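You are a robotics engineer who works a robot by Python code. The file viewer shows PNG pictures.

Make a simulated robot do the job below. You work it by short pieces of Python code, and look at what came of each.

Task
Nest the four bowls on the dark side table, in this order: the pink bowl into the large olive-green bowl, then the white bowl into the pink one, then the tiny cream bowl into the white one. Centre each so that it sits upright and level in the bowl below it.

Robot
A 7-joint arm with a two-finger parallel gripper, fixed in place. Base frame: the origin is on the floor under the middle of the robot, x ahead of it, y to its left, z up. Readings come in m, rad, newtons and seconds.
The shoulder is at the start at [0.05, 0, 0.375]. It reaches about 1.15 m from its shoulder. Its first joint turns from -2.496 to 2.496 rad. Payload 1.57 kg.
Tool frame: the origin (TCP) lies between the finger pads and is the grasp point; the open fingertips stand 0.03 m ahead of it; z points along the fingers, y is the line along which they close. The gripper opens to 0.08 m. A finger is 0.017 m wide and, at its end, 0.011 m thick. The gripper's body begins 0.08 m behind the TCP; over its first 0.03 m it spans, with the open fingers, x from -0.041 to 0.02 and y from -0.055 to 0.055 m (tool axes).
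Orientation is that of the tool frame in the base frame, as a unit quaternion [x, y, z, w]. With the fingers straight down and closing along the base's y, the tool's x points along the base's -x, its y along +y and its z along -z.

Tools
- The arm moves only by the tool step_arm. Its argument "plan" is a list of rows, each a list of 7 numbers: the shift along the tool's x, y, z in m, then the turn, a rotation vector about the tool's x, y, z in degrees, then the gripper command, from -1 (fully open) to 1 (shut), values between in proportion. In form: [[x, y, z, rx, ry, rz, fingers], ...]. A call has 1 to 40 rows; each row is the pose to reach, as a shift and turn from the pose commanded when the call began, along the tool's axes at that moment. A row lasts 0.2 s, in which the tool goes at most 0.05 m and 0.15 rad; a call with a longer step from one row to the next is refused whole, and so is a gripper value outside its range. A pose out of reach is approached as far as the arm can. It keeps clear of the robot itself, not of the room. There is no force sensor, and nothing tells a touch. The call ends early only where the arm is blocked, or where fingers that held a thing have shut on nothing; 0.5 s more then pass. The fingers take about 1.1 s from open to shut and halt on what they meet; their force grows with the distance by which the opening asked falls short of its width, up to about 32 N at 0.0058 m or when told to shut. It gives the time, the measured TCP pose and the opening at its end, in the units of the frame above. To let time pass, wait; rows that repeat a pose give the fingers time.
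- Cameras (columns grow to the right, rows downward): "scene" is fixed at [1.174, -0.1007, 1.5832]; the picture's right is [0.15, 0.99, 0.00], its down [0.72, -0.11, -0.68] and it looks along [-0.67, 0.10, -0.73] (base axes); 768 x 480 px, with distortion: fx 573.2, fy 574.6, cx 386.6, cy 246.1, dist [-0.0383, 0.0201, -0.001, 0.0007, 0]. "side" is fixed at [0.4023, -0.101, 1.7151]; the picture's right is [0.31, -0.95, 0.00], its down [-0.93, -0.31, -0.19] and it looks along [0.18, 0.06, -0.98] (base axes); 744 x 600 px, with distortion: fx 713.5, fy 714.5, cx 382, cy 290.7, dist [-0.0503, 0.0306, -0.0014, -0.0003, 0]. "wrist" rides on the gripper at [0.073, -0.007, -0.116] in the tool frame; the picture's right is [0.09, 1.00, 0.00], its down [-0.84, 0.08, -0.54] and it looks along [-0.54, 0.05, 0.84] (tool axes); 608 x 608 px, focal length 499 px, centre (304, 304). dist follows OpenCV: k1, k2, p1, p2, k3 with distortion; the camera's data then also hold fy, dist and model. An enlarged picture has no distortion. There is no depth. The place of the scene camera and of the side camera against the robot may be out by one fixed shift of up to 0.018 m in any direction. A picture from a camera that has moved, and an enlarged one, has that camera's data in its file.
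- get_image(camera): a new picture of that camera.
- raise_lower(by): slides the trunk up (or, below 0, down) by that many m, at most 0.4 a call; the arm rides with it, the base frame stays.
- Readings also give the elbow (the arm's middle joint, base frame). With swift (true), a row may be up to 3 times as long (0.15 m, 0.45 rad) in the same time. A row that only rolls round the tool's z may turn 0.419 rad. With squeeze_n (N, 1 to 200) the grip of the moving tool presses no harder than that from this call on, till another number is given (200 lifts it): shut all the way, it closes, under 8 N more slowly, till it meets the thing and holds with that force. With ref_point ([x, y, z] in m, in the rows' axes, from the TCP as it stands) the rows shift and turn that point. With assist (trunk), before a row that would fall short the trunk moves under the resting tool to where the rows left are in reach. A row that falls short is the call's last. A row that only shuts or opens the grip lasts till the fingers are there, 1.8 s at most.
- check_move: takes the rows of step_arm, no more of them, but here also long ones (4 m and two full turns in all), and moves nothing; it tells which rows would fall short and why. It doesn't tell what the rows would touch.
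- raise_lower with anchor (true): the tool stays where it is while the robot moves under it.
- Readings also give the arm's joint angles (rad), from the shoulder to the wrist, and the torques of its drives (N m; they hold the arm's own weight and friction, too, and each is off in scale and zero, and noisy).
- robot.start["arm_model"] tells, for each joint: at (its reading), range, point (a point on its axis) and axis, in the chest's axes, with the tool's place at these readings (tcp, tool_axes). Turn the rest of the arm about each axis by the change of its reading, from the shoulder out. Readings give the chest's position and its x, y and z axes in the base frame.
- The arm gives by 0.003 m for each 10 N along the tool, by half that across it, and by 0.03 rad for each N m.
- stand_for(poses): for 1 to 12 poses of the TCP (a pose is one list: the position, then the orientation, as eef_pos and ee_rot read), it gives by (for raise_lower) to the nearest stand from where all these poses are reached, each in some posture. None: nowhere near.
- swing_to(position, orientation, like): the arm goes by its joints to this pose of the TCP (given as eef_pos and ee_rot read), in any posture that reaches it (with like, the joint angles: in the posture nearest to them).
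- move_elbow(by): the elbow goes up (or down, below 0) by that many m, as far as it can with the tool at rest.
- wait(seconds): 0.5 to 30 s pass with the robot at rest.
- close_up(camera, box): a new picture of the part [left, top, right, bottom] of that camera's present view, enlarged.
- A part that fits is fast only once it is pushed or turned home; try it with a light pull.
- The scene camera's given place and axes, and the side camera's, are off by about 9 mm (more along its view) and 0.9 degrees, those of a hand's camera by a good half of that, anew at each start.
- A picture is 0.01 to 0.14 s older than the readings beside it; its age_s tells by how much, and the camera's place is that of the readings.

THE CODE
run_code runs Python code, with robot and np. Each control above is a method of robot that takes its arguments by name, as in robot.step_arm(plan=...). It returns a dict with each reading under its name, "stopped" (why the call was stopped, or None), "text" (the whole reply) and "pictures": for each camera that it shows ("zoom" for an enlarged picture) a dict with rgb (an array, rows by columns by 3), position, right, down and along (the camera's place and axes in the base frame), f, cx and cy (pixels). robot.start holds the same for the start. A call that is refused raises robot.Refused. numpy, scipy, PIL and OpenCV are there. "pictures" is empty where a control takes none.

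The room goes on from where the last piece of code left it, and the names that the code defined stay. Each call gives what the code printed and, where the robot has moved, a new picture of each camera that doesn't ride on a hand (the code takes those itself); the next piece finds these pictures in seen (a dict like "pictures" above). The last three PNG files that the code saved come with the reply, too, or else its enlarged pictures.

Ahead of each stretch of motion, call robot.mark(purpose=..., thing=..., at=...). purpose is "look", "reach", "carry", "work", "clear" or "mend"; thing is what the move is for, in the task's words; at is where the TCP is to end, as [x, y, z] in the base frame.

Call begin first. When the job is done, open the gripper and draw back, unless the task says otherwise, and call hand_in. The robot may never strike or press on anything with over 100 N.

Request:
begin()

```text
The code runs in /workdir/runs/start0.
time_s: 0.0
eef_pos: [0.4808, -0.2229, 0.7386]
ee_rot: [0.0, 1.0, -0.002, -0.002]
width: 0.0802
joint angles: [0.452, 0.124, 0.016, 0.182, -0.03, 0.681, -0.478]
joint torques: [0.45, -13.54, -0.18, -4.01, -0.13, 0.11, 0.04]
elbow: [0.2676, -0.1191, 0.9602]
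trunk travel left (down, up): [-0.095, 0.115]
chest position: [0.0013, 0.0019, 0.4627]
chest axes: [[1.0, 0.0, -0.0041], [0.0, 1.0, -0.0034], [0.0041, 0.0034, 1.0]]
at 0 s; pictures: scene, side
```

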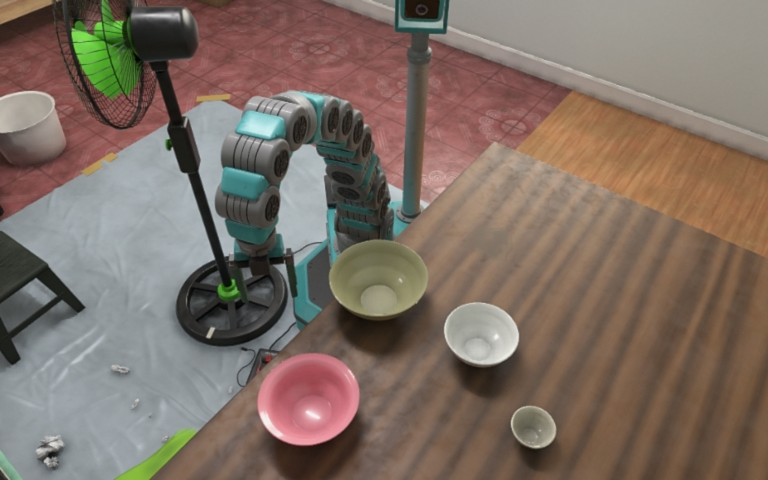

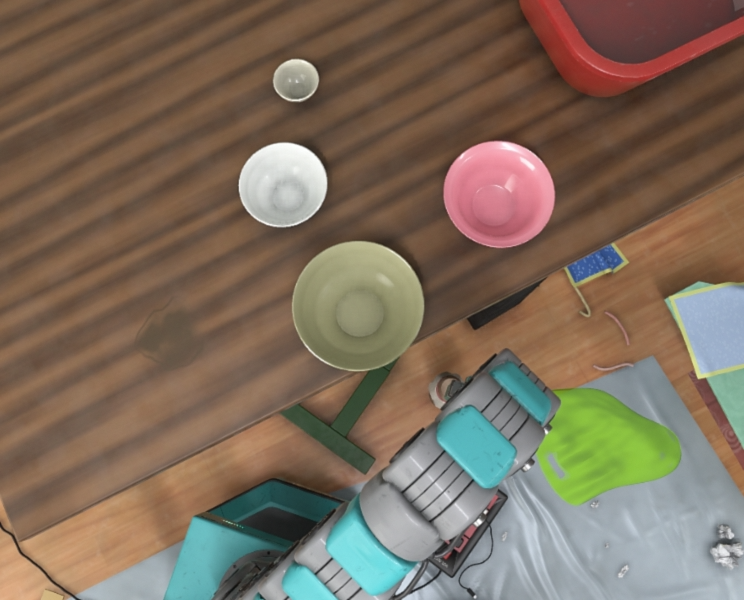

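```python
print(robot.start.keys())
print(robot.start['text'])
for k,v in robot.start['pictures'].items():
    print(k,{a:(b if a!='rgb' else b.shape) for a,b in v.items()})
print(robot.start['arm_model'])
r=robot.get_image(camera='wrist')
print(r['text'])
p=r['pictures']['wrist']; print({a:(b if a!='rgb' else b.shape) for a,b in p.items()})
from PIL import Image
Image.fromarray(p['rgb']).save('w0.png')
```

```text
dict_keys(['stopped', 'text', 'time_s', 'eef_pos', 'ee_rot', 'width', 'joint angles', 'joint torques', 'elbow', 'trunk travel left (down, up)', 'chest position', 'chest axes', 'pictures', 'arm_model'])
time_s: 0.0
eef_pos: [0.4808, -0.2229, 0.7386]
ee_rot: [0.0, 1.0, -0.002, -0.002]
width: 0.0802
joint angles: [0.452, 0.124, 0.016, 0.182, -0.03, 0.681, -0.478]
joint torques: [0.45, -13.54, -0.18, -4.01, -0.13, 0.11, 0.04]
elbow: [0.2676, -0.1191, 0.9602]
trunk travel left (down, up): [-0.095, 0.115]
chest position: [0.0013, 0.0019, 0.4627]
chest axes: [[1.0, 0.0, -0.0041], [0.0, 1.0, -0.0034], [0.0041, 0.0034, 1.0]]
scene {'position': array([ 1.174 , -0.1007,  1.5832]), 'right': array([0.1521, 0.9884, 0.    ]), 'down': array([ 0.724 , -0.1114, -0.6808]), 'along': array([-0.6728,  0.1035, -0.7325]), 'f': 573.2, 'cx': 386.6, 'cy': 246.1, 'fy': 574.6, 'dist': array([-0.0383,  0.0201, -0.001 ,  0.0007,  0.    ]), 'model': 'radial', 'age_s': 0.027, 'rgb': (480, 768, 3)}
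wrist {'position': array([ 0.408 , -0.2286,  0.8535]), 'right': array([-9.210e-02,  9.957e-01, -3.000e-04]), 'down': array([0.8367, 0.0776, 0.5421]), 'along': array([ 0.5399,  0.0497, -0.8402]), 'f': 498.6, 'cx': 304.0, 'cy': 304.0, 'age_s': 0.038, 'rgb': (608, 608, 3)}
side {'position': array([ 0.4023, -0.101 ,  1.7151]), 'right': array([ 0.311 , -0.9504,  0.    ]), 'down': array([-0.9323, -0.3051, -0.194 ]), 'along': array([ 0.1844,  0.0603, -0.981 ]), 'f': 713.5, 'cx': 382.0, 'cy': 290.7, 'fy': 714.5, 'dist': array([-0.0503,  0.0306, -0.0014, -0.0003,  0.    ]), 'model': 'radial', 'age_s': 0.035, 'rgb': (600, 744, 3)}
{'at': [0.45291, 0.12339, 0.01623, 0.18151, -0.02985, 0.68138, -0.47857], 'range': [[-2.46091, 2.46091], [-0.41888, 0.64577], [-0.62832, 0.62832], [-0.29671, 0.64577], [-2.86234, 2.86234], [-0.68068, 0.68068], [-3.00197, 3.00197]], 'point': [[0.0485, -0.0013, -0.0872], [0.0713, -0.0136, 0.1391], [0.1171, -0.0379, 0.2734], [0.2641, -0.1204, 0.4994], [0.3208, -0.1501, 0.5324], [0.4737, -0.229, 0.491], [0.4742, -0.2286, 0.431]], 'axis': [[0.0041, 0.0034, -1.0], [1.3125, 2.6976, 0.0146], [1.6796, -0.8133, -0.7192], [1.7906, 3.5741, 0.14], [0.7871, -0.4123, 0.4588], [1.3804, 2.6634, 0.0253], [0.0069, 0.0059, -1.0]], 'slides': [False, False, False, False, False, False, False], 'tcp': [0.4752, -0.2277, 0.276], 'tool_axes': [[-1.0, -0.0004, -0.0069], [-0.0004, 1.0, 0.0059], [0.0069, 0.0059, -1.0]]}
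taken
{'position': array([ 0.408 , -0.2286,  0.8535]), 'right': array([-9.210e-02,  9.957e-01, -3.000e-04]), 'down': array([0.8367, 0.0776, 0.5421]), 'along': array([ 0.5399,  0.0497, -0.8402]), 'f': 498.6, 'cx': 304.0, 'cy': 304.0, 'age_s': 0.038, 'rgb': (608, 608, 3)}
at 0 s; pictures: w0.png
```

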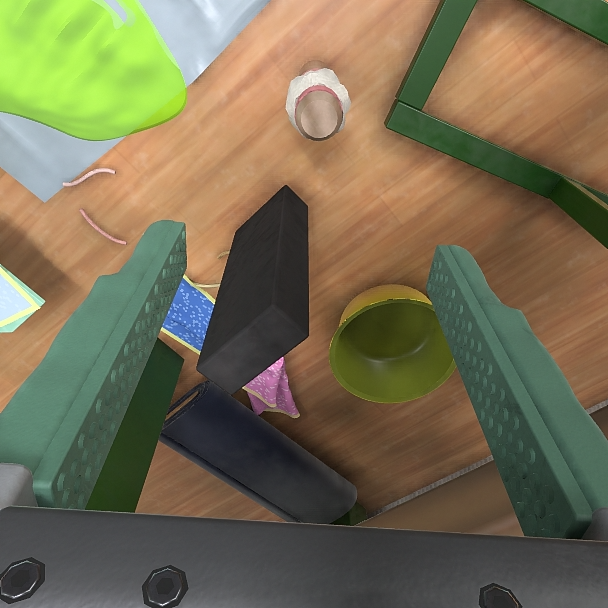

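```python
boxes={'scene':{'olive':[315,215,445,345],'pink':[245,335,375,465],'white':[425,280,540,395],'cream':[490,385,580,475]},
'side':{'olive':[278,226,438,386],'pink':[430,125,570,265],'white':[225,125,345,245],'cream':[246,30,346,130]}}
Z={}
for c in boxes:
    ims=[]
    for b,bx in boxes[c].items():
        r=robot.close_up(camera=c,box=bx)
        p=r['pictures']['zoom']; Z[c,b]=p
        print(c,b,{a:(v if a!='rgb' else v.shape) for a,v in p.items()})
        ims.append(p['rgb'])
    Image.fromarray(np.vstack([np.hstack(ims[:2]),np.hstack(ims[2:])])).save(c+'_z.png')
```

```text
scene olive {'position': array([ 1.174 , -0.1007,  1.5832]), 'right': array([0.1521, 0.9884, 0.    ]), 'down': array([ 0.724 , -0.1114, -0.6808]), 'along': array([-0.6728,  0.1035, -0.7325]), 'f': 2118.1, 'cx': 408.5, 'cy': 114.5, 'age_s': 0.027, 'rgb': (480, 768, 3)}
scene pink {'position': array([ 1.174 , -0.1007,  1.5832]), 'right': array([0.1521, 0.9884, 0.    ]), 'down': array([ 0.724 , -0.1114, -0.6808]), 'along': array([-0.6728,  0.1035, -0.7325]), 'f': 2092.6, 'cx': 665.9, 'cy': -324.3, 'age_s': 0.027, 'rgb': (480, 768, 3)}
scene white {'position': array([ 1.174 , -0.1007,  1.5832]), 'right': array([0.1521, 0.9884, 0.    ]), 'down': array([ 0.724 , -0.1114, -0.6808]), 'along': array([-0.6728,  0.1035, -0.7325]), 'f': 2380.9, 'cx': -16.1, 'cy': -140.7, 'age_s': 0.027, 'rgb': (480, 768, 3)}
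scene cream {'position': array([ 1.174 , -0.1007,  1.5832]), 'right': array([0.1521, 0.9884, 0.    ]), 'down': array([ 0.724 , -0.1114, -0.6808]), 'along': array([-0.6728,  0.1035, -0.7325]), 'f': 3005.4, 'cx': -399.5, 'cy': -729.7, 'age_s': 0.027, 'rgb': (480, 768, 3)}
side olive {'position': array([ 0.4023, -0.101 ,  1.7151]), 'right': array([ 0.311 , -0.9504,  0.    ]), 'down': array([-0.9323, -0.3051, -0.194 ]), 'along': array([ 0.1844,  0.0603, -0.981 ]), 'f': 2687.2, 'cx': 462.5, 'cy': 243.4, 'age_s': 0.035, 'rgb': (603, 744, 3)}
side pink {'position': array([ 0.4023, -0.101 ,  1.7151]), 'right': array([ 0.311 , -0.9504,  0.    ]), 'down': array([-0.9323, -0.3051, -0.194 ]), 'along': array([ 0.1844,  0.0603, -0.981 ]), 'f': 3059.8, 'cx': -136.4, 'cy': 712.8, 'age_s': 0.035, 'rgb': (603, 744, 3)}
side white {'position': array([ 0.4023, -0.101 ,  1.7151]), 'right': array([ 0.311 , -0.9504,  0.    ]), 'down': array([-0.9323, -0.3051, -0.194 ]), 'along': array([ 0.1844,  0.0603, -0.981 ]), 'f': 3572.2, 'cx': 859.0, 'cy': 831.4, 'age_s': 0.035, 'rgb': (603, 744, 3)}
side cream {'position': array([ 0.4023, -0.101 ,  1.7151]), 'right': array([ 0.311 , -0.9504,  0.    ]), 'down': array([-0.9323, -0.3051, -0.194 ]), 'along': array([ 0.1844,  0.0603, -0.981 ]), 'f': 4255.2, 'cx': 887.5, 'cy': 1561.5, 'age_s': 0.035, 'rgb': (603, 744, 3)}
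at 0 s; pictures: scene_z.png, side_z.png
```

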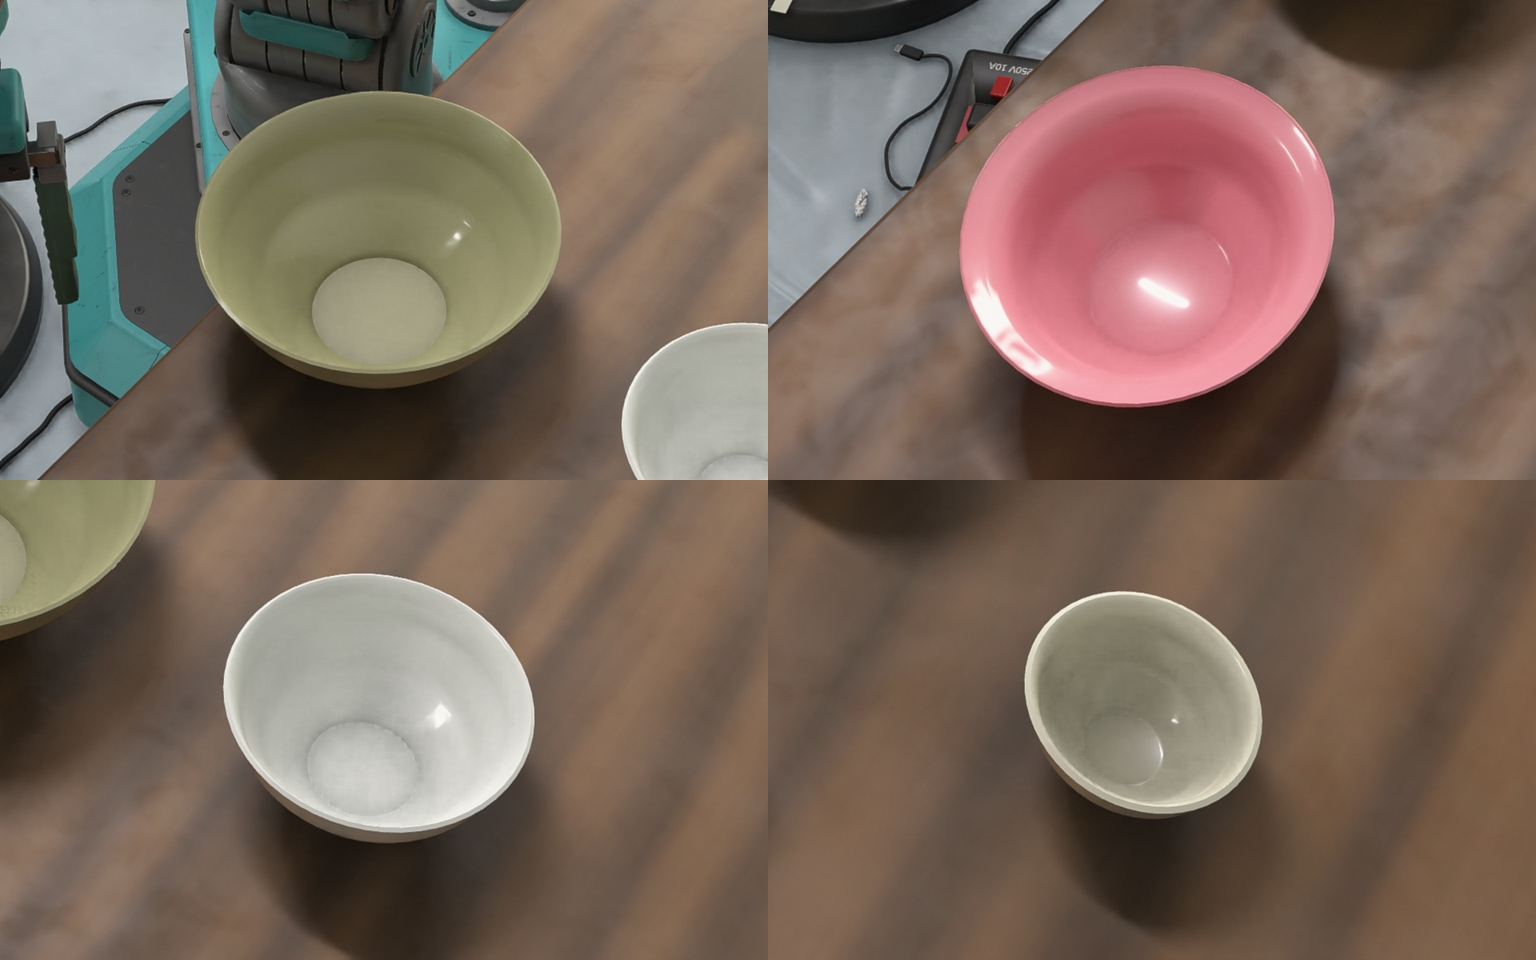

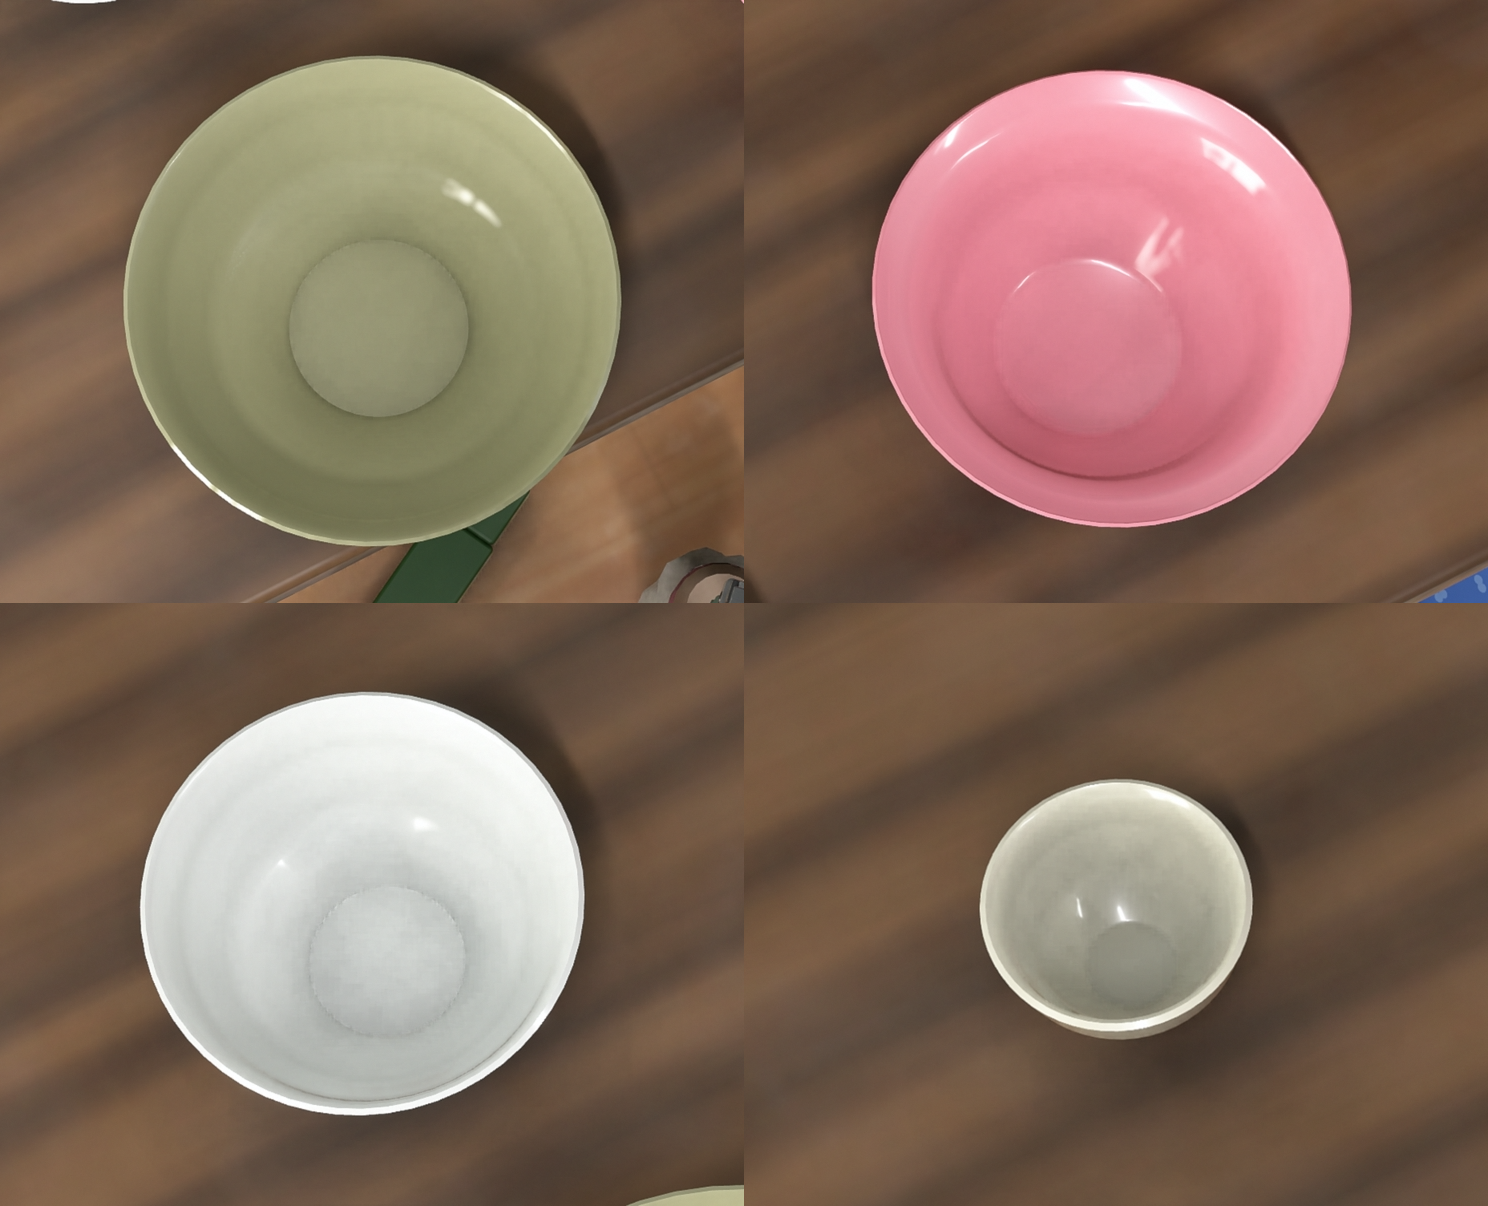

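```python
import cv2
from scipy.optimize import least_squares
from scipy.spatial.transform import Rotation as Rot
from scipy.ndimage import map_coordinates, gaussian_filter
def axes(p):
    M=np.array([p['right'],p['down'],p['along']],float)
    U,_,Vt=np.linalg.svd(M); return U@Vt
def proj(p,X):
    X=np.atleast_2d(X); c=(X-p['position'])@axes(p).T
    x=c[:,0]/c[:,2]; y=c[:,1]/c[:,2]
    if 'dist' in p:
        k1,k2,p1,p2,k3=p['dist']; r2=x*x+y*y; s=1+k1*r2+k2*r2**2+k3*r2**3
        x,y=x*s+2*p1*x*y+p2*(r2+2*x*x), y*s+p1*(r2+2*y*y)+2*p2*x*y
    return np.c_[p['f']*x+p['cx'],p.get('fy',p['f'])*y+p['cy']]
def ray(p,uv):
    uv=np.atleast_2d(np.array(uv,float))
    if 'dist' in p:
        K=np.array([[p['f'],0,p['cx']],[0,p['fy'],p['cy']],[0,0,1]])
        n=cv2.undistortPoints(uv[:,None,:],K,np.array(p['dist'],float))[:,0,:]
    else: n=(uv-[p['cx'],p['cy']])/p['f']
    d=np.c_[n,np.ones(len(n))]@axes(p); return d/np.linalg.norm(d,axis=1)[:,None]
def onz(p,uv,z):
    d=ray(p,uv); t=(z-p['position'][2])/d[:,2]; return p['position']+d*t[:,None]
def tri(obs):
    A=np.zeros((3,3));b=np.zeros(3)
    for p,uv in obs:
        d=ray(p,uv)[0];M=np.eye(3)-np.outer(d,d);A+=M;b+=M@p['position']
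    X=np.linalg.solve(A,b)
    return X,[np.linalg.norm(np.cross(X-p['position'],ray(p,uv)[0])) for p,uv in obs]
off={'scene':{'olive':(0,0),'pink':(768,0),'white':(0,480),'cream':(768,480)},'side':{'olive':(0,0),'pink':(744,0),'white':(0,603),'cream':(744,603)}}
rim0={('scene','olive'):[(196,232),(380,91),(561,228),(380,373),(250,122),(500,124),(240,327),(510,328)],
('scene','pink'):[(961,250),(1165,66),(1334,220),(1130,405),(1020,122),(1295,122),(1010,362),(1270,345)],
('scene','white'):[(224,688),(362,573),(534,715),(392,832),(270,602),(480,618),(280,790),(495,798)],
('scene','cream'):[(1025,682),(1122,591),(1262,720),(1160,814),(1055,616),(1225,638),(1070,778),(1235,785)],
('side','olive'):[(124,300),(375,56),(621,298),(372,546),(172,158),(550,130),(190,468),(567,455)],
('side','pink'):[(873,290),(1108,70),(1351,305),(1118,527),(940,140),(1285,145),(950,462),(1285,458)],
('side','white'):[(141,908),(368,692),(584,895),(358,1115),(200,762),(520,752),(205,1055),(520,1050)],
('side','cream'):[(980,907),(1118,779),(1252,902),(1114,1031),(1020,817),(1212,815),(1020,996),(1212,992)]}
def refine(img,pts,w=5,n=120,it=2):
    im=gaussian_filter(img.astype(float),(0.8,0.8,0))
    pts=np.array(pts,np.float32)
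    for _ in range(it):
        (cx,cy),(a,b),an=cv2.fitEllipse(pts.astype(np.float32)); an=np.radians(an)
        t=np.linspace(0,2*np.pi,n,endpoint=False)
        R2=np.array([[np.cos(an),-np.sin(an)],[np.sin(an),np.cos(an)]])
        P=np.c_[a/2*np.cos(t),b/2*np.sin(t)]@R2.T+[cx,cy]
        N=np.c_[b*np.cos(t),a*np.sin(t)]@R2.T;N/=np.linalg.norm(N,axis=1)[:,None]
        s=np.arange(-w,w+.01,.25);out=[]
        for q,nn in zip(P,N):
            L=q+s[:,None]*nn
            v=np.stack([map_coordinates(im[...,k],[L[:,1],L[:,0]],order=1) for k in range(3)],1)
            g=np.linalg.norm(v[4:]-v[:-4],axis=1);out.append(L[2+np.argmax(g)])
        pts=np.array(out);w=3
    return pts
RIM={}
for (c,b),pts in rim0.items():
    RIM[c,b]=refine(Z[c,b]['rgb'],np.array(pts)-off[c][b])
def fitcirc(obs,x0):
    def res(x):
        return np.concatenate([np.linalg.norm(onz(p,uv,x[2])[:,:2]-x[:2],axis=1)-x[3] for p,uv in obs])
    s=least_squares(res,x0,loss='soft_l1',f_scale=0.002); return s.x,np.std(s.fun)
for b in ['olive','pink','white','cream']:
    obs=[(Z[c,b],RIM[c,b]) for c in ['scene','side']]
    x,e=fitcirc(obs,[0.7,0,0.8,0.06]); print(b,x.round(4),round(e,4))
    for p,uv in obs:
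        Q=onz(p,uv,x[2]); (cx,cy),(a,bb),an=cv2.fitEllipse((Q[:,:2]*1000).astype(np.float32)); print('   ',round(cx,1),round(cy,1),round(a,1),round(bb,1),round(an))
fl={'olive':((379,312),(379,328)),'pink':((1161,288),(1089,347)),'white':((362,769),(387,961)),'cream':((1123,748),(1130,962))}
for b,(u1,u2) in fl.items():
    print(b,tri([(Z['scene',b],np.array(u1)-off['scene'][b]),(Z['side',b],np.array(u2)-off['side'][b])]))
```

```text
olive [ 0.543  -0.0204  0.8237  0.0847] 0.0019
    543.1 -18.1 170.7 171.5 105
    543.0 -22.8 167.2 167.7 155
pink [ 0.7464 -0.1524  0.8099  0.0747] 0.0007
    746.5 -152.2 149.7 151.5 142
    746.4 -152.6 148.2 148.4 30
white [0.6708 0.13   0.8042 0.0602] 0.0022
    671.0 132.9 121.0 121.5 95
    670.6 126.9 118.9 119.1 88
cream [0.8305 0.1706 0.7802 0.0328] 0.0017
    830.7 172.9 66.0 66.2 90
    830.4 168.1 64.9 65.0 71
olive (array([ 0.54350129, -0.02070565,  0.7568739 ]), [np.float64(0.0023894497982422333), np.float64(0.0023894497982422267)])
pink (array([ 0.74734612, -0.15295651,  0.75651363]), [np.float64(0.0008194592086797854), np.float64(0.0008194592086797482)])
white (array([0.67141419, 0.12979106, 0.75287174]), [np.float64(0.0027444395840179317), np.float64(0.0027444395840179304)])
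cream (array([0.83128156, 0.17067263, 0.74979194]), [np.float64(0.002120757525576294), np.float64(0.0021207575255763975)])
at 0 s; pictures: none, as the robot has not moved
```

```python
r=robot.close_up(camera='scene',box=[205,225,325,320]); G=r['pictures']['zoom']
st=robot.start
def pose(r): return np.array(r['eef_pos']),Rot.from_quat(r['ee_rot'])
P,R=pose(st)
def draw(p,pts,name=None,col=(255,0,0),img=None,rad=2):
    im=p['rgb'].copy() if img is None else img
    for u in proj(p,pts): 
        if np.all(np.abs(u)<1e4): cv2.circle(im,(int(round(u[0])),int(round(u[1]))),rad,col,-1)
    if name: Image.fromarray(im).save(name)
    return im
tp=np.array([[0,0,0],[0,.04,.03],[0,-.04,.03],[0,.04,0],[0,-.04,0],[0,.04,-.08],[0,-.04,-.08],[-.041,.055,-.08],[-.041,-.055,-.08]])
draw(G,P+R.apply(tp),'g.png')
W=st['pictures']['wrist']
tp2=np.array([[x,y,z] for x in(-.0085,.0085) for y in (-.04,.04) for z in (.03,0,-.03,-.06)])
draw(W,P+R.apply(tp2),'w.png')
```

```text
at 0 s; pictures: g.png, w.png
```

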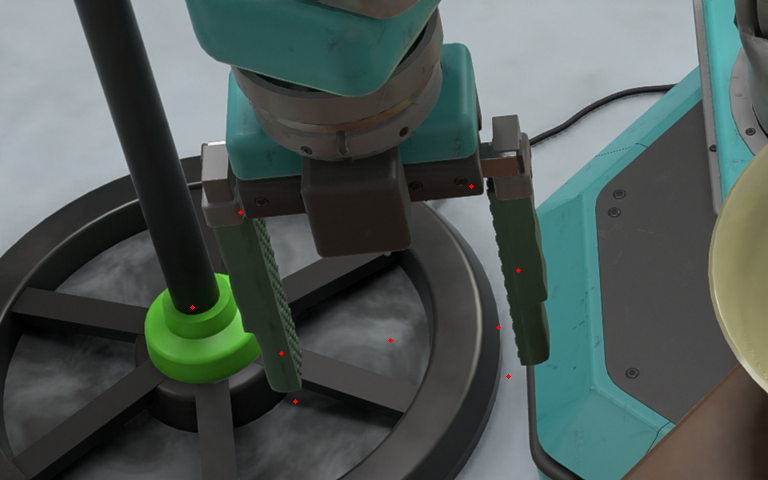

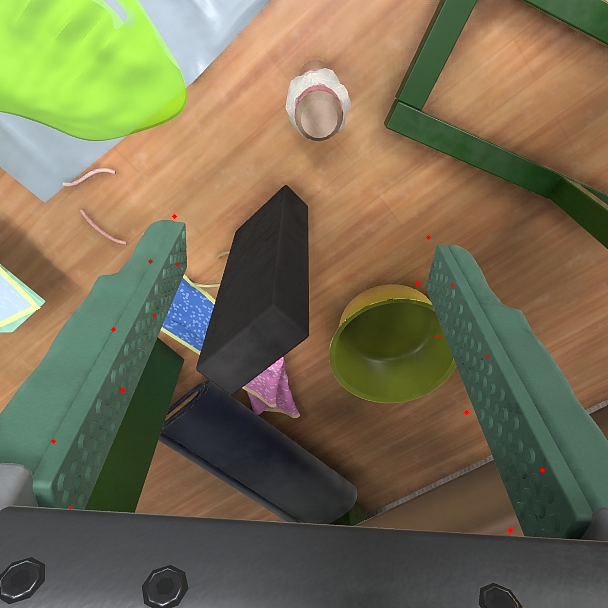

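```python
boxes2={'scene':{'olive':[326,236,432,324],'pink':[255,349,363,449],'white':[440,295,524,375],'cream':[493,388,573,468]},
'side':{'olive':[288,237,428,375],'pink':[440,137,560,251],'white':[233,135,333,235],'cream':[246,30,346,130]}}
Z2={}
for c in boxes2:
    ims=[]
    for b,bx in boxes2[c].items():
        acc=[]
        for k in range(4):
            p=robot.close_up(camera=c,box=bx)['pictures']['zoom']; acc.append(p['rgb'].astype(float))
        p['avg']=np.mean(acc,0); Z2[c,b]=p
        g=p['avg'].mean(2); h=gaussian_filter(g,1.5)-gaussian_filter(g,9)
        ims.append(np.clip(128+h*22,0,255).astype(np.uint8))
    Image.fromarray(np.vstack([np.hstack(ims[:2]),np.hstack(ims[2:])])).save(c+'_e.png')
```

```text
at 0 s; pictures: scene_e.png, side_e.png
```

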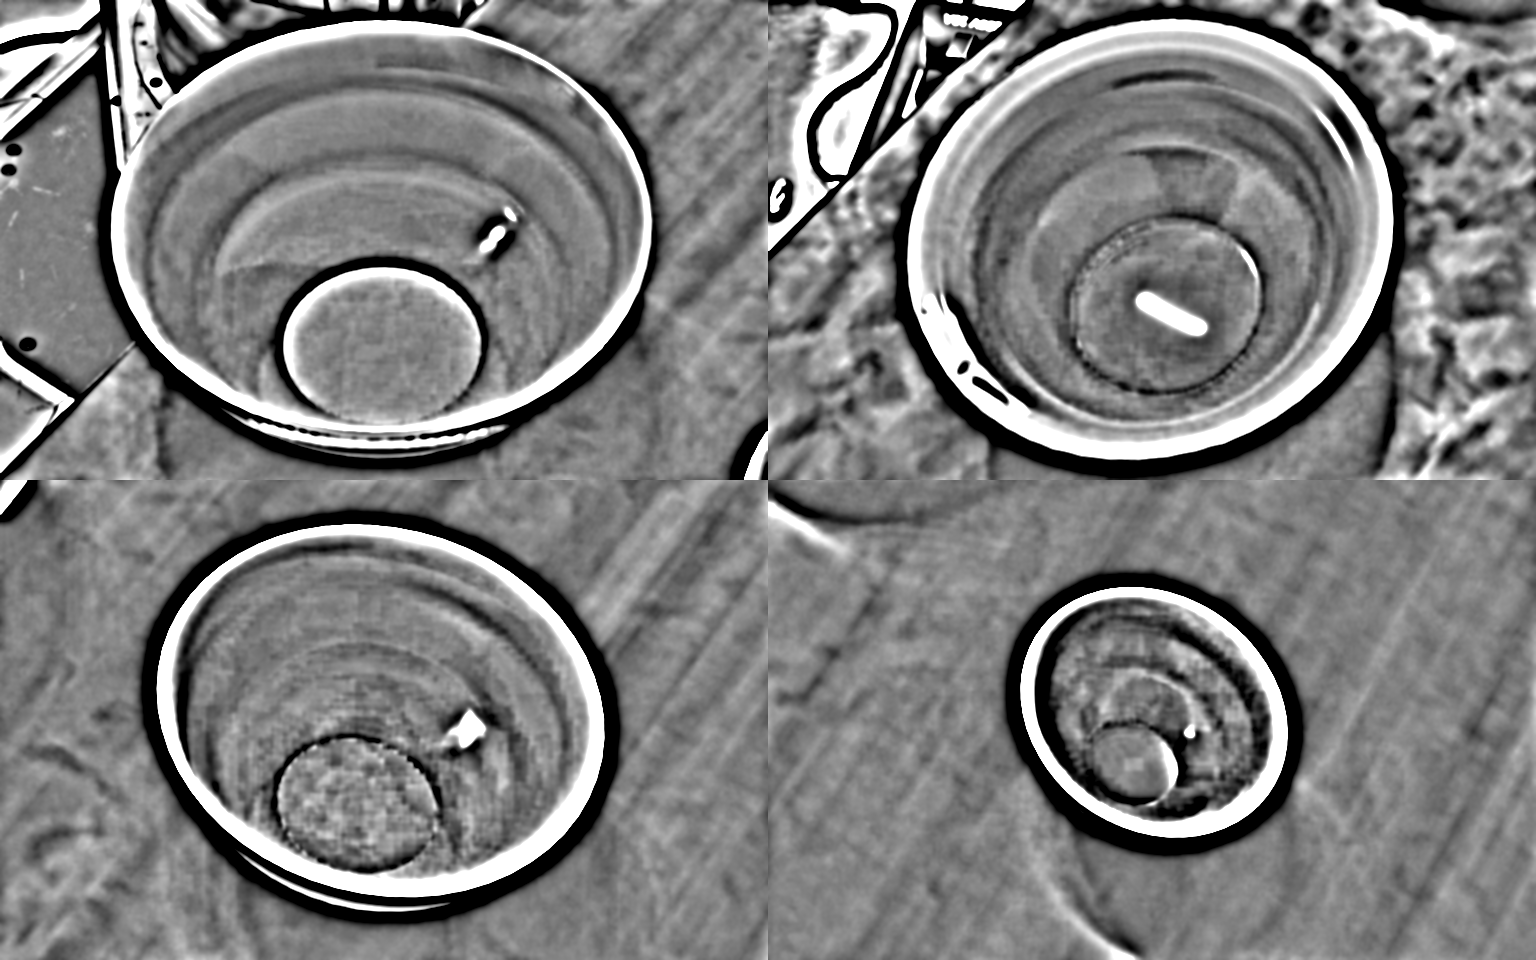

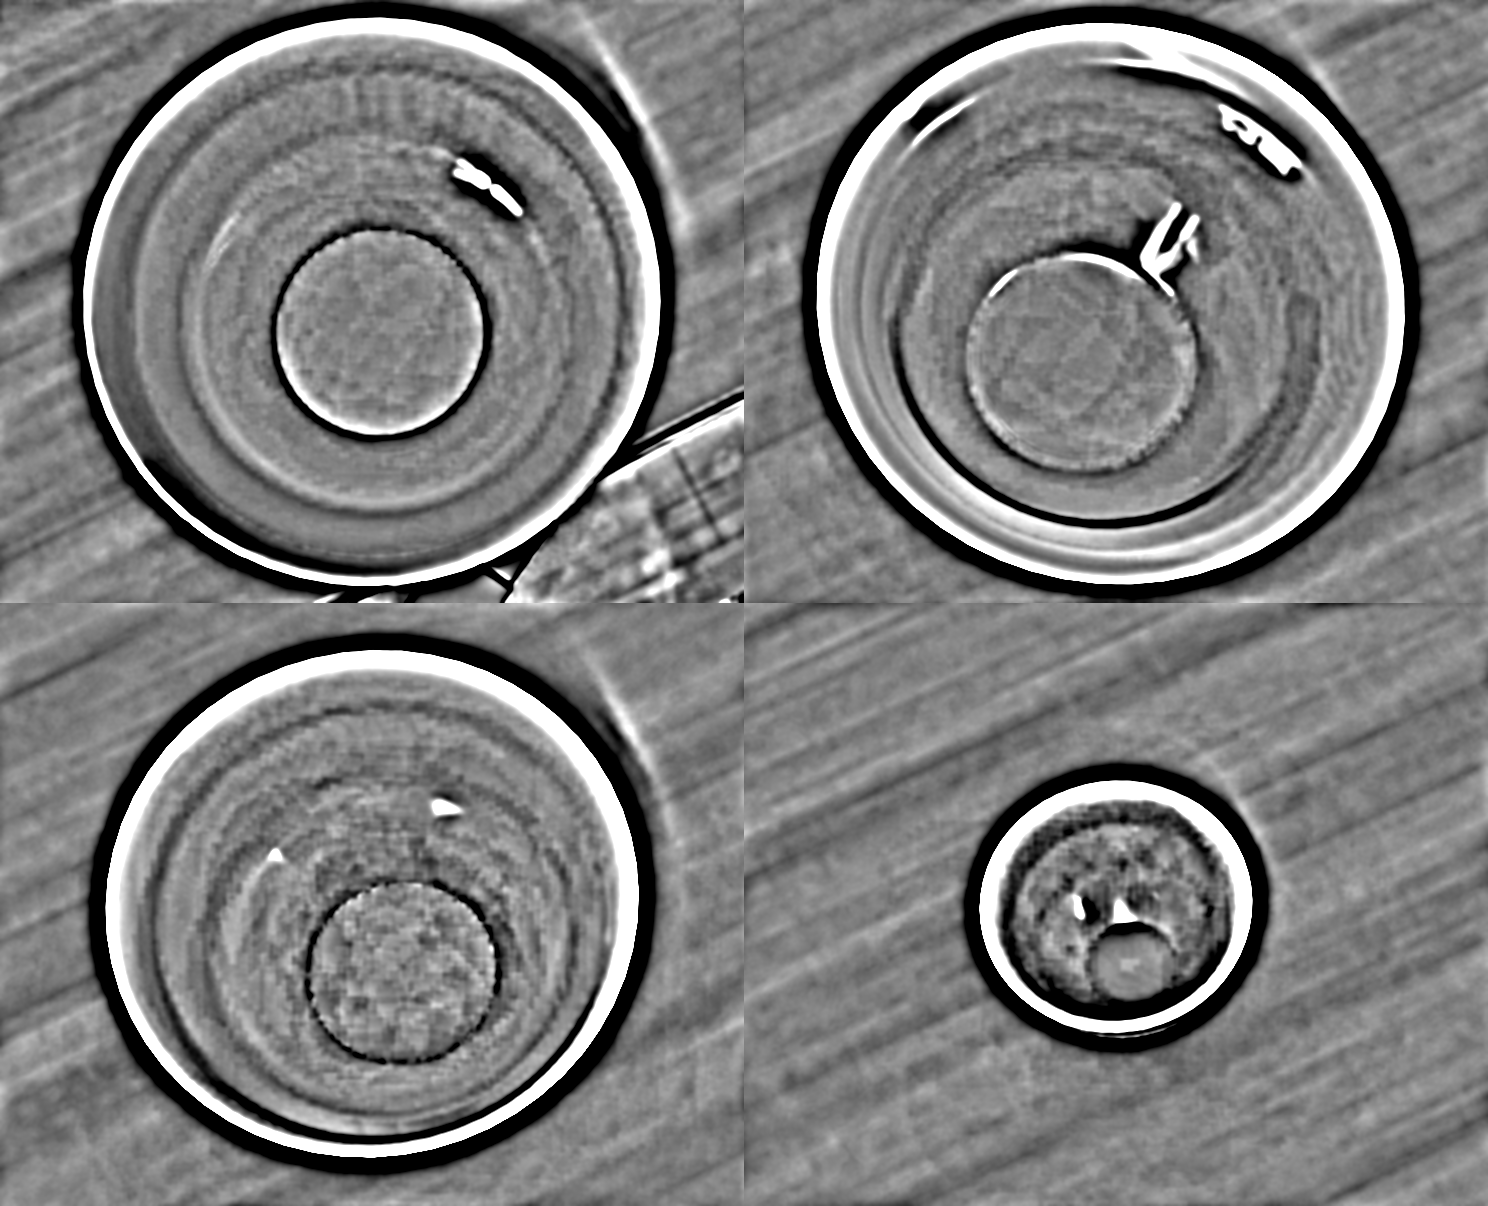

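```python
C={};CC={}
for b in ['olive','pink','white','cream']:
    obs=[(Z[c,b],RIM[c,b]) for c in ['scene','side']]
    x,e=fitcirc(obs,[0.7,0,0.8,0.06]); C[b]=x
    for c,(p,uv) in zip(['scene','side'],obs):
        Q=onz(p,uv,x[2]); (cx,cy),_,_=cv2.fitEllipse((Q[:,:2]*1000).astype(np.float32)); CC[c,b]=np.array([cx,cy])/1000
def ring(b,sc,sd):
    def res(x):
        o=[]
        for c,pts in (('scene',sc),('side',sd)):
            if len(pts): o.append(np.linalg.norm(onz(Z2[c,b],np.array(pts)-off[c][b],x[1])[:,:2]-CC[c,b],axis=1)-x[0])
        return np.concatenate(o)
    s=least_squares(res,[.05,.78]); print(b,'r %.1f  below rim %.1f  res %.1f'%(s.x[0]*1e3,(C[b][2]-s.x[1])*1e3,np.std(s.fun)*1e3))
ring('olive',[(148,245),(380,84),(612,240),(220,130),(540,128)],[(133,310),(375,68),(620,305),(375,553)])
ring('olive',[(205,295),(380,163),(560,290)],[(185,320),(375,132),(570,318),(378,512)])
ring('olive',[(282,345),(383,266),(483,342)],[(276,332),(380,228),(485,331),(380,435)])
ring('white',[(360,580),(500,625),(565,740)],[(155,925),(385,705),(615,915),(370,1140)])
ring('white',[(350,645),(230,720)],[(210,950),(390,778),(570,940),(385,1112)])
ring('white',[(277,800),(350,735),(440,810),(365,870)],[(309,972),(402,880),(497,970),(400,1062)])
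ring('pink',[(1160,78),(975,260),(1335,240)],[])
ring('pink',[(1165,148),(1025,280),(1315,265)],[(900,340),(1090,160),(1288,345),(1100,520)])
ring('pink',[(1072,312),(1175,217),(1263,295),(1160,392)],[(967,355),(1080,253),(1197,362),(1085,472)])
ring('cream',[(1093,760),(1130,722),(1178,770),(1140,806)],[(1088,965),(1130,923),(1172,962),(1130,1002)])
ring('cream',[(1130,665),(1200,715)],[])
for b in ['pink']:
    Image.fromarray(Z2['scene',b]['avg'].astype(np.uint8)).resize((1536,960),Image.BICUBIC).save('a.png')
    Image.fromarray(Z2['side',b]['avg'].astype(np.uint8)).resize((1488,1206),Image.BICUBIC).save('b.png')
```

```text
olive r 73.2  below rim 16.8  res 1.2
olive r 58.3  below rim 41.7  res 0.4
olive r 32.8  below rim 65.2  res 0.6
white r 52.1  below rim 13.8  res 0.9
white r 40.6  below rim 30.5  res 0.7
white r 22.4  below rim 49.2  res 0.5
pink r 56.4  below rim 6.8  res 0.6
pink r 48.6  below rim 35.4  res 2.4
pink r 30.6  below rim 51.2  res 0.4
cream r 10.7  below rim 29.8  res 0.7
cream r 10.9  below rim -4.0  res 0.0
at 0 s; pictures: a.png, b.png
```

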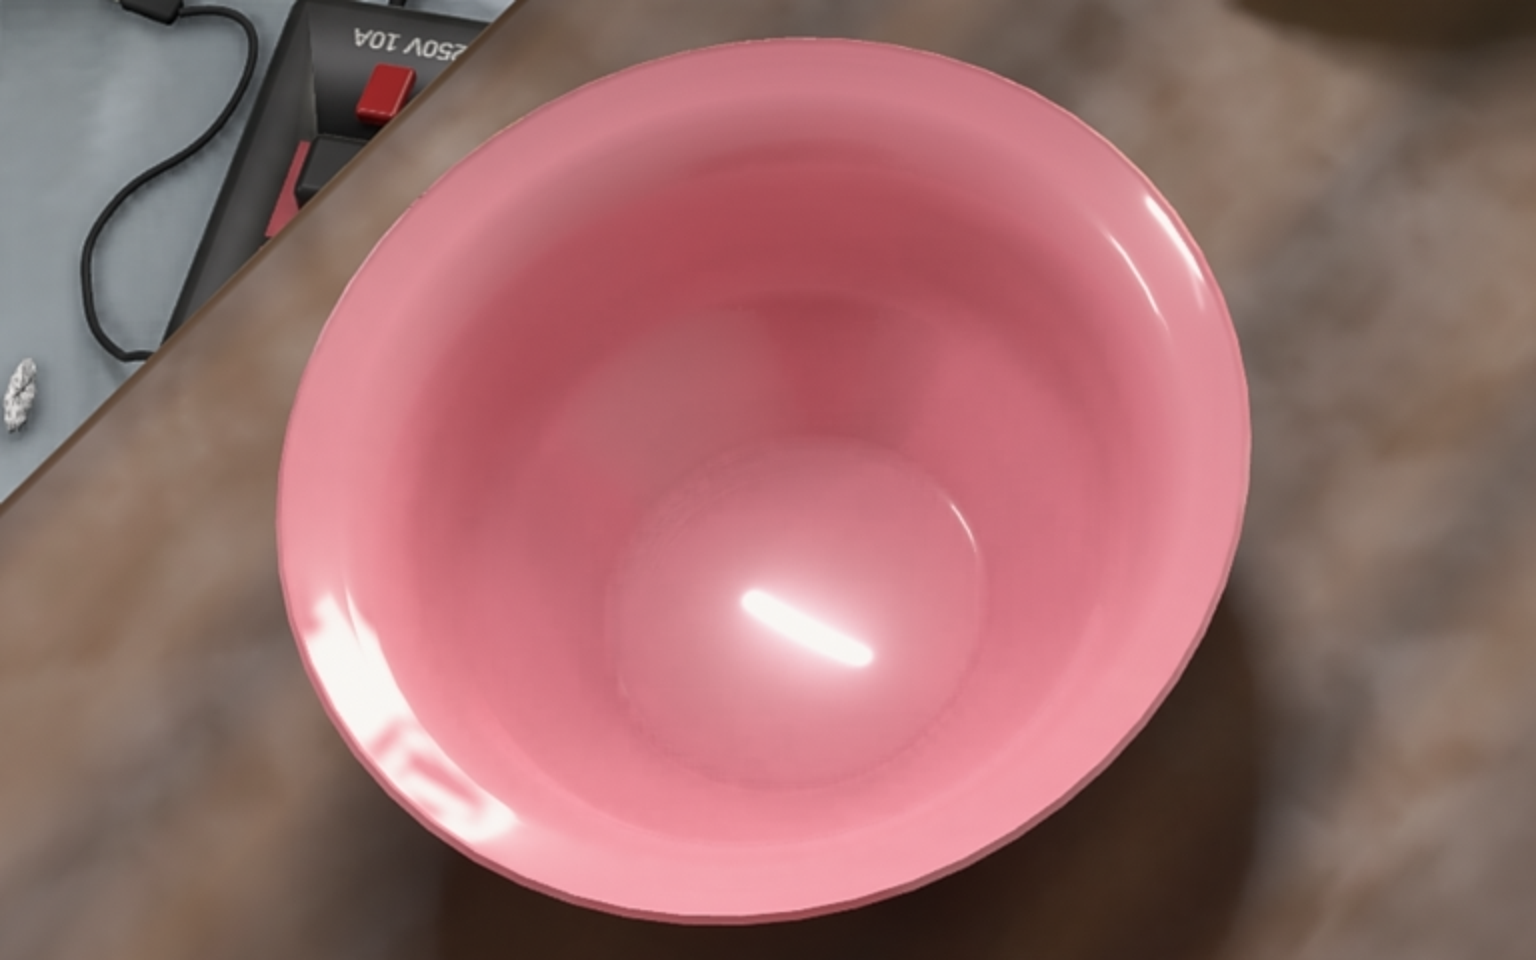

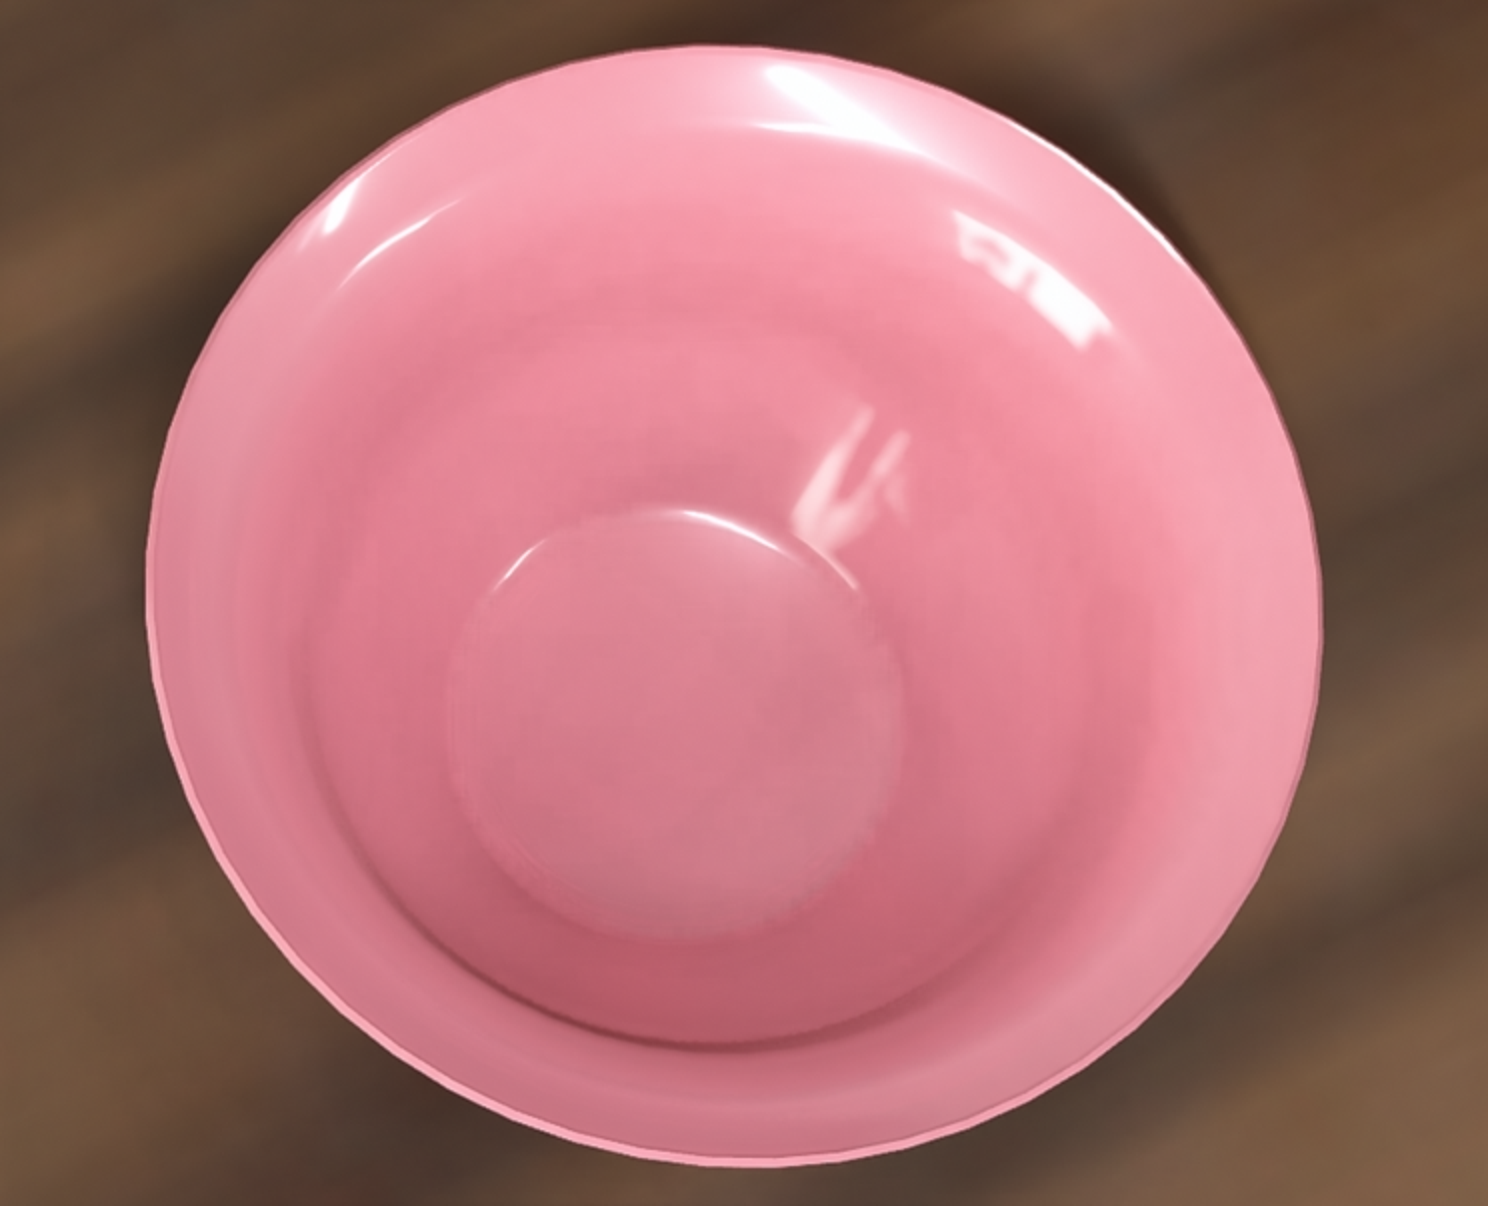

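```python
S=st['pictures']
print('edge',onz(S['side'],[(22,540),(400,350),(744,175)],0.748).round(3), onz(S['scene'],[(495,142),(152,480)],0.748).round(3))
print('corner',tri([(S['side'],(22,540)),(S['scene'],(495,142))]))
print('tub',onz(S['side'],[(600,95),(520,0),(744,45)],0.8).round(3))
for c,uv in (('side',(360,526)),('side',(300,516)),('scene',(385,423))):
    print(c,[(dz,round(1e3*np.linalg.norm(onz(Z2[c,'pink'],uv,C['pink'][2]-dz/1e3)[0,:2]-CC[c,'pink']),1)) for dz in (5,10,15,20,25,30,35,40)])
R0=Rot.from_quat([0,1,0,0])
def gr(az,tilt,flip=False):
    # az: direction (deg) from bowl centre to the grasped rim point; hand leans outward by tilt
    a=np.radians(az);t=np.radians(tilt);u=np.array([np.cos(a),np.sin(a),0]);k=np.array([0,0,1.])
    z=-(np.sin(t)*u+np.cos(t)*k); y=np.cos(t)*u-np.sin(t)*k
    if flip:y=-y
    return Rot.from_matrix(np.c_[np.cross(y,z),y,z])
def sf(ps):
    try:
        r=robot.stand_for(poses=[list(map(float,p))+list(map(float,q.as_quat())) for p,q in ps]); return r['text']
    except robot.Refused as e: return str(e)
for b in C:
    print(b,'vertical',sf([(C[b][:3],R0)]),'|',sf([(C[b][:3]*[1,1,0]+[0,0,.92],R0)]))
for az in (90,135,180,225,270):
    u=np.array([np.cos(np.radians(az)),np.sin(np.radians(az)),0])
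    for b,t in (('pink',40),('white',24),('cream',20)):
        q=gr(az,t,az>180)
        print(az,b,sf([(C[b][:3]+u*C[b][3],q),(C[b][:3]+u*C[b][3]+[0,0,.11],q),(C['olive'][:3]+u*C[b][3],q),(C['olive'][:3]+u*C[b][3]+[0,0,.11],q)]))
```

```text
edge [[ 0.12   0.303  0.748]
 [ 0.514 -0.09   0.748]
 [ 0.908 -0.486  0.748]] [[ 0.111  0.326  0.748]
 [ 0.814 -0.391  0.748]]
corner (array([0.12205417, 0.31159629, 0.75409054]), [np.float64(0.009939641753322946), np.float64(0.009939641753322903)])
tub [[ 0.932 -0.247  0.8  ]
 [ 1.039 -0.101  0.8  ]
 [ 1.073 -0.424  0.8  ]]
side [(5, np.float64(58.1)), (10, np.float64(56.6)), (15, np.float64(55.2)), (20, np.float64(53.8)), (25, np.float64(52.4)), (30, np.float64(51.1)), (35, np.float64(49.7)), (40, np.float64(48.4))]
side [(5, np.float64(58.1)), (10, np.float64(56.6)), (15, np.float64(55.0)), (20, np.float64(53.4)), (25, np.float64(51.9)), (30, np.float64(50.3)), (35, np.float64(48.7)), (40, np.float64(47.2))]
scene [(5, np.float64(62.3)), (10, np.float64(59.9)), (15, np.float64(57.6)), (20, np.float64(55.3)), (25, np.float64(53.0)), (30, np.float64(50.7)), (35, np.float64(48.4)), (40, np.float64(46.1))]
olive vertical by: 0.1 | by: None
pink vertical by: None | by: None
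white vertical by: None | by: None
cream vertical by: None | by: None
90 pink by: None
90 white by: None
90 cream by: None
135 pink by: 0.1
135 white by: None
135 cream by: None
180 pink by: 0.1
180 white by: 0.1
180 cream by: None
225 pink by: None
225 white by: 0.1
225 cream by: None
270 pink by: None
270 white by: None
270 cream by: None
at 0 s; pictures: scene, side
```

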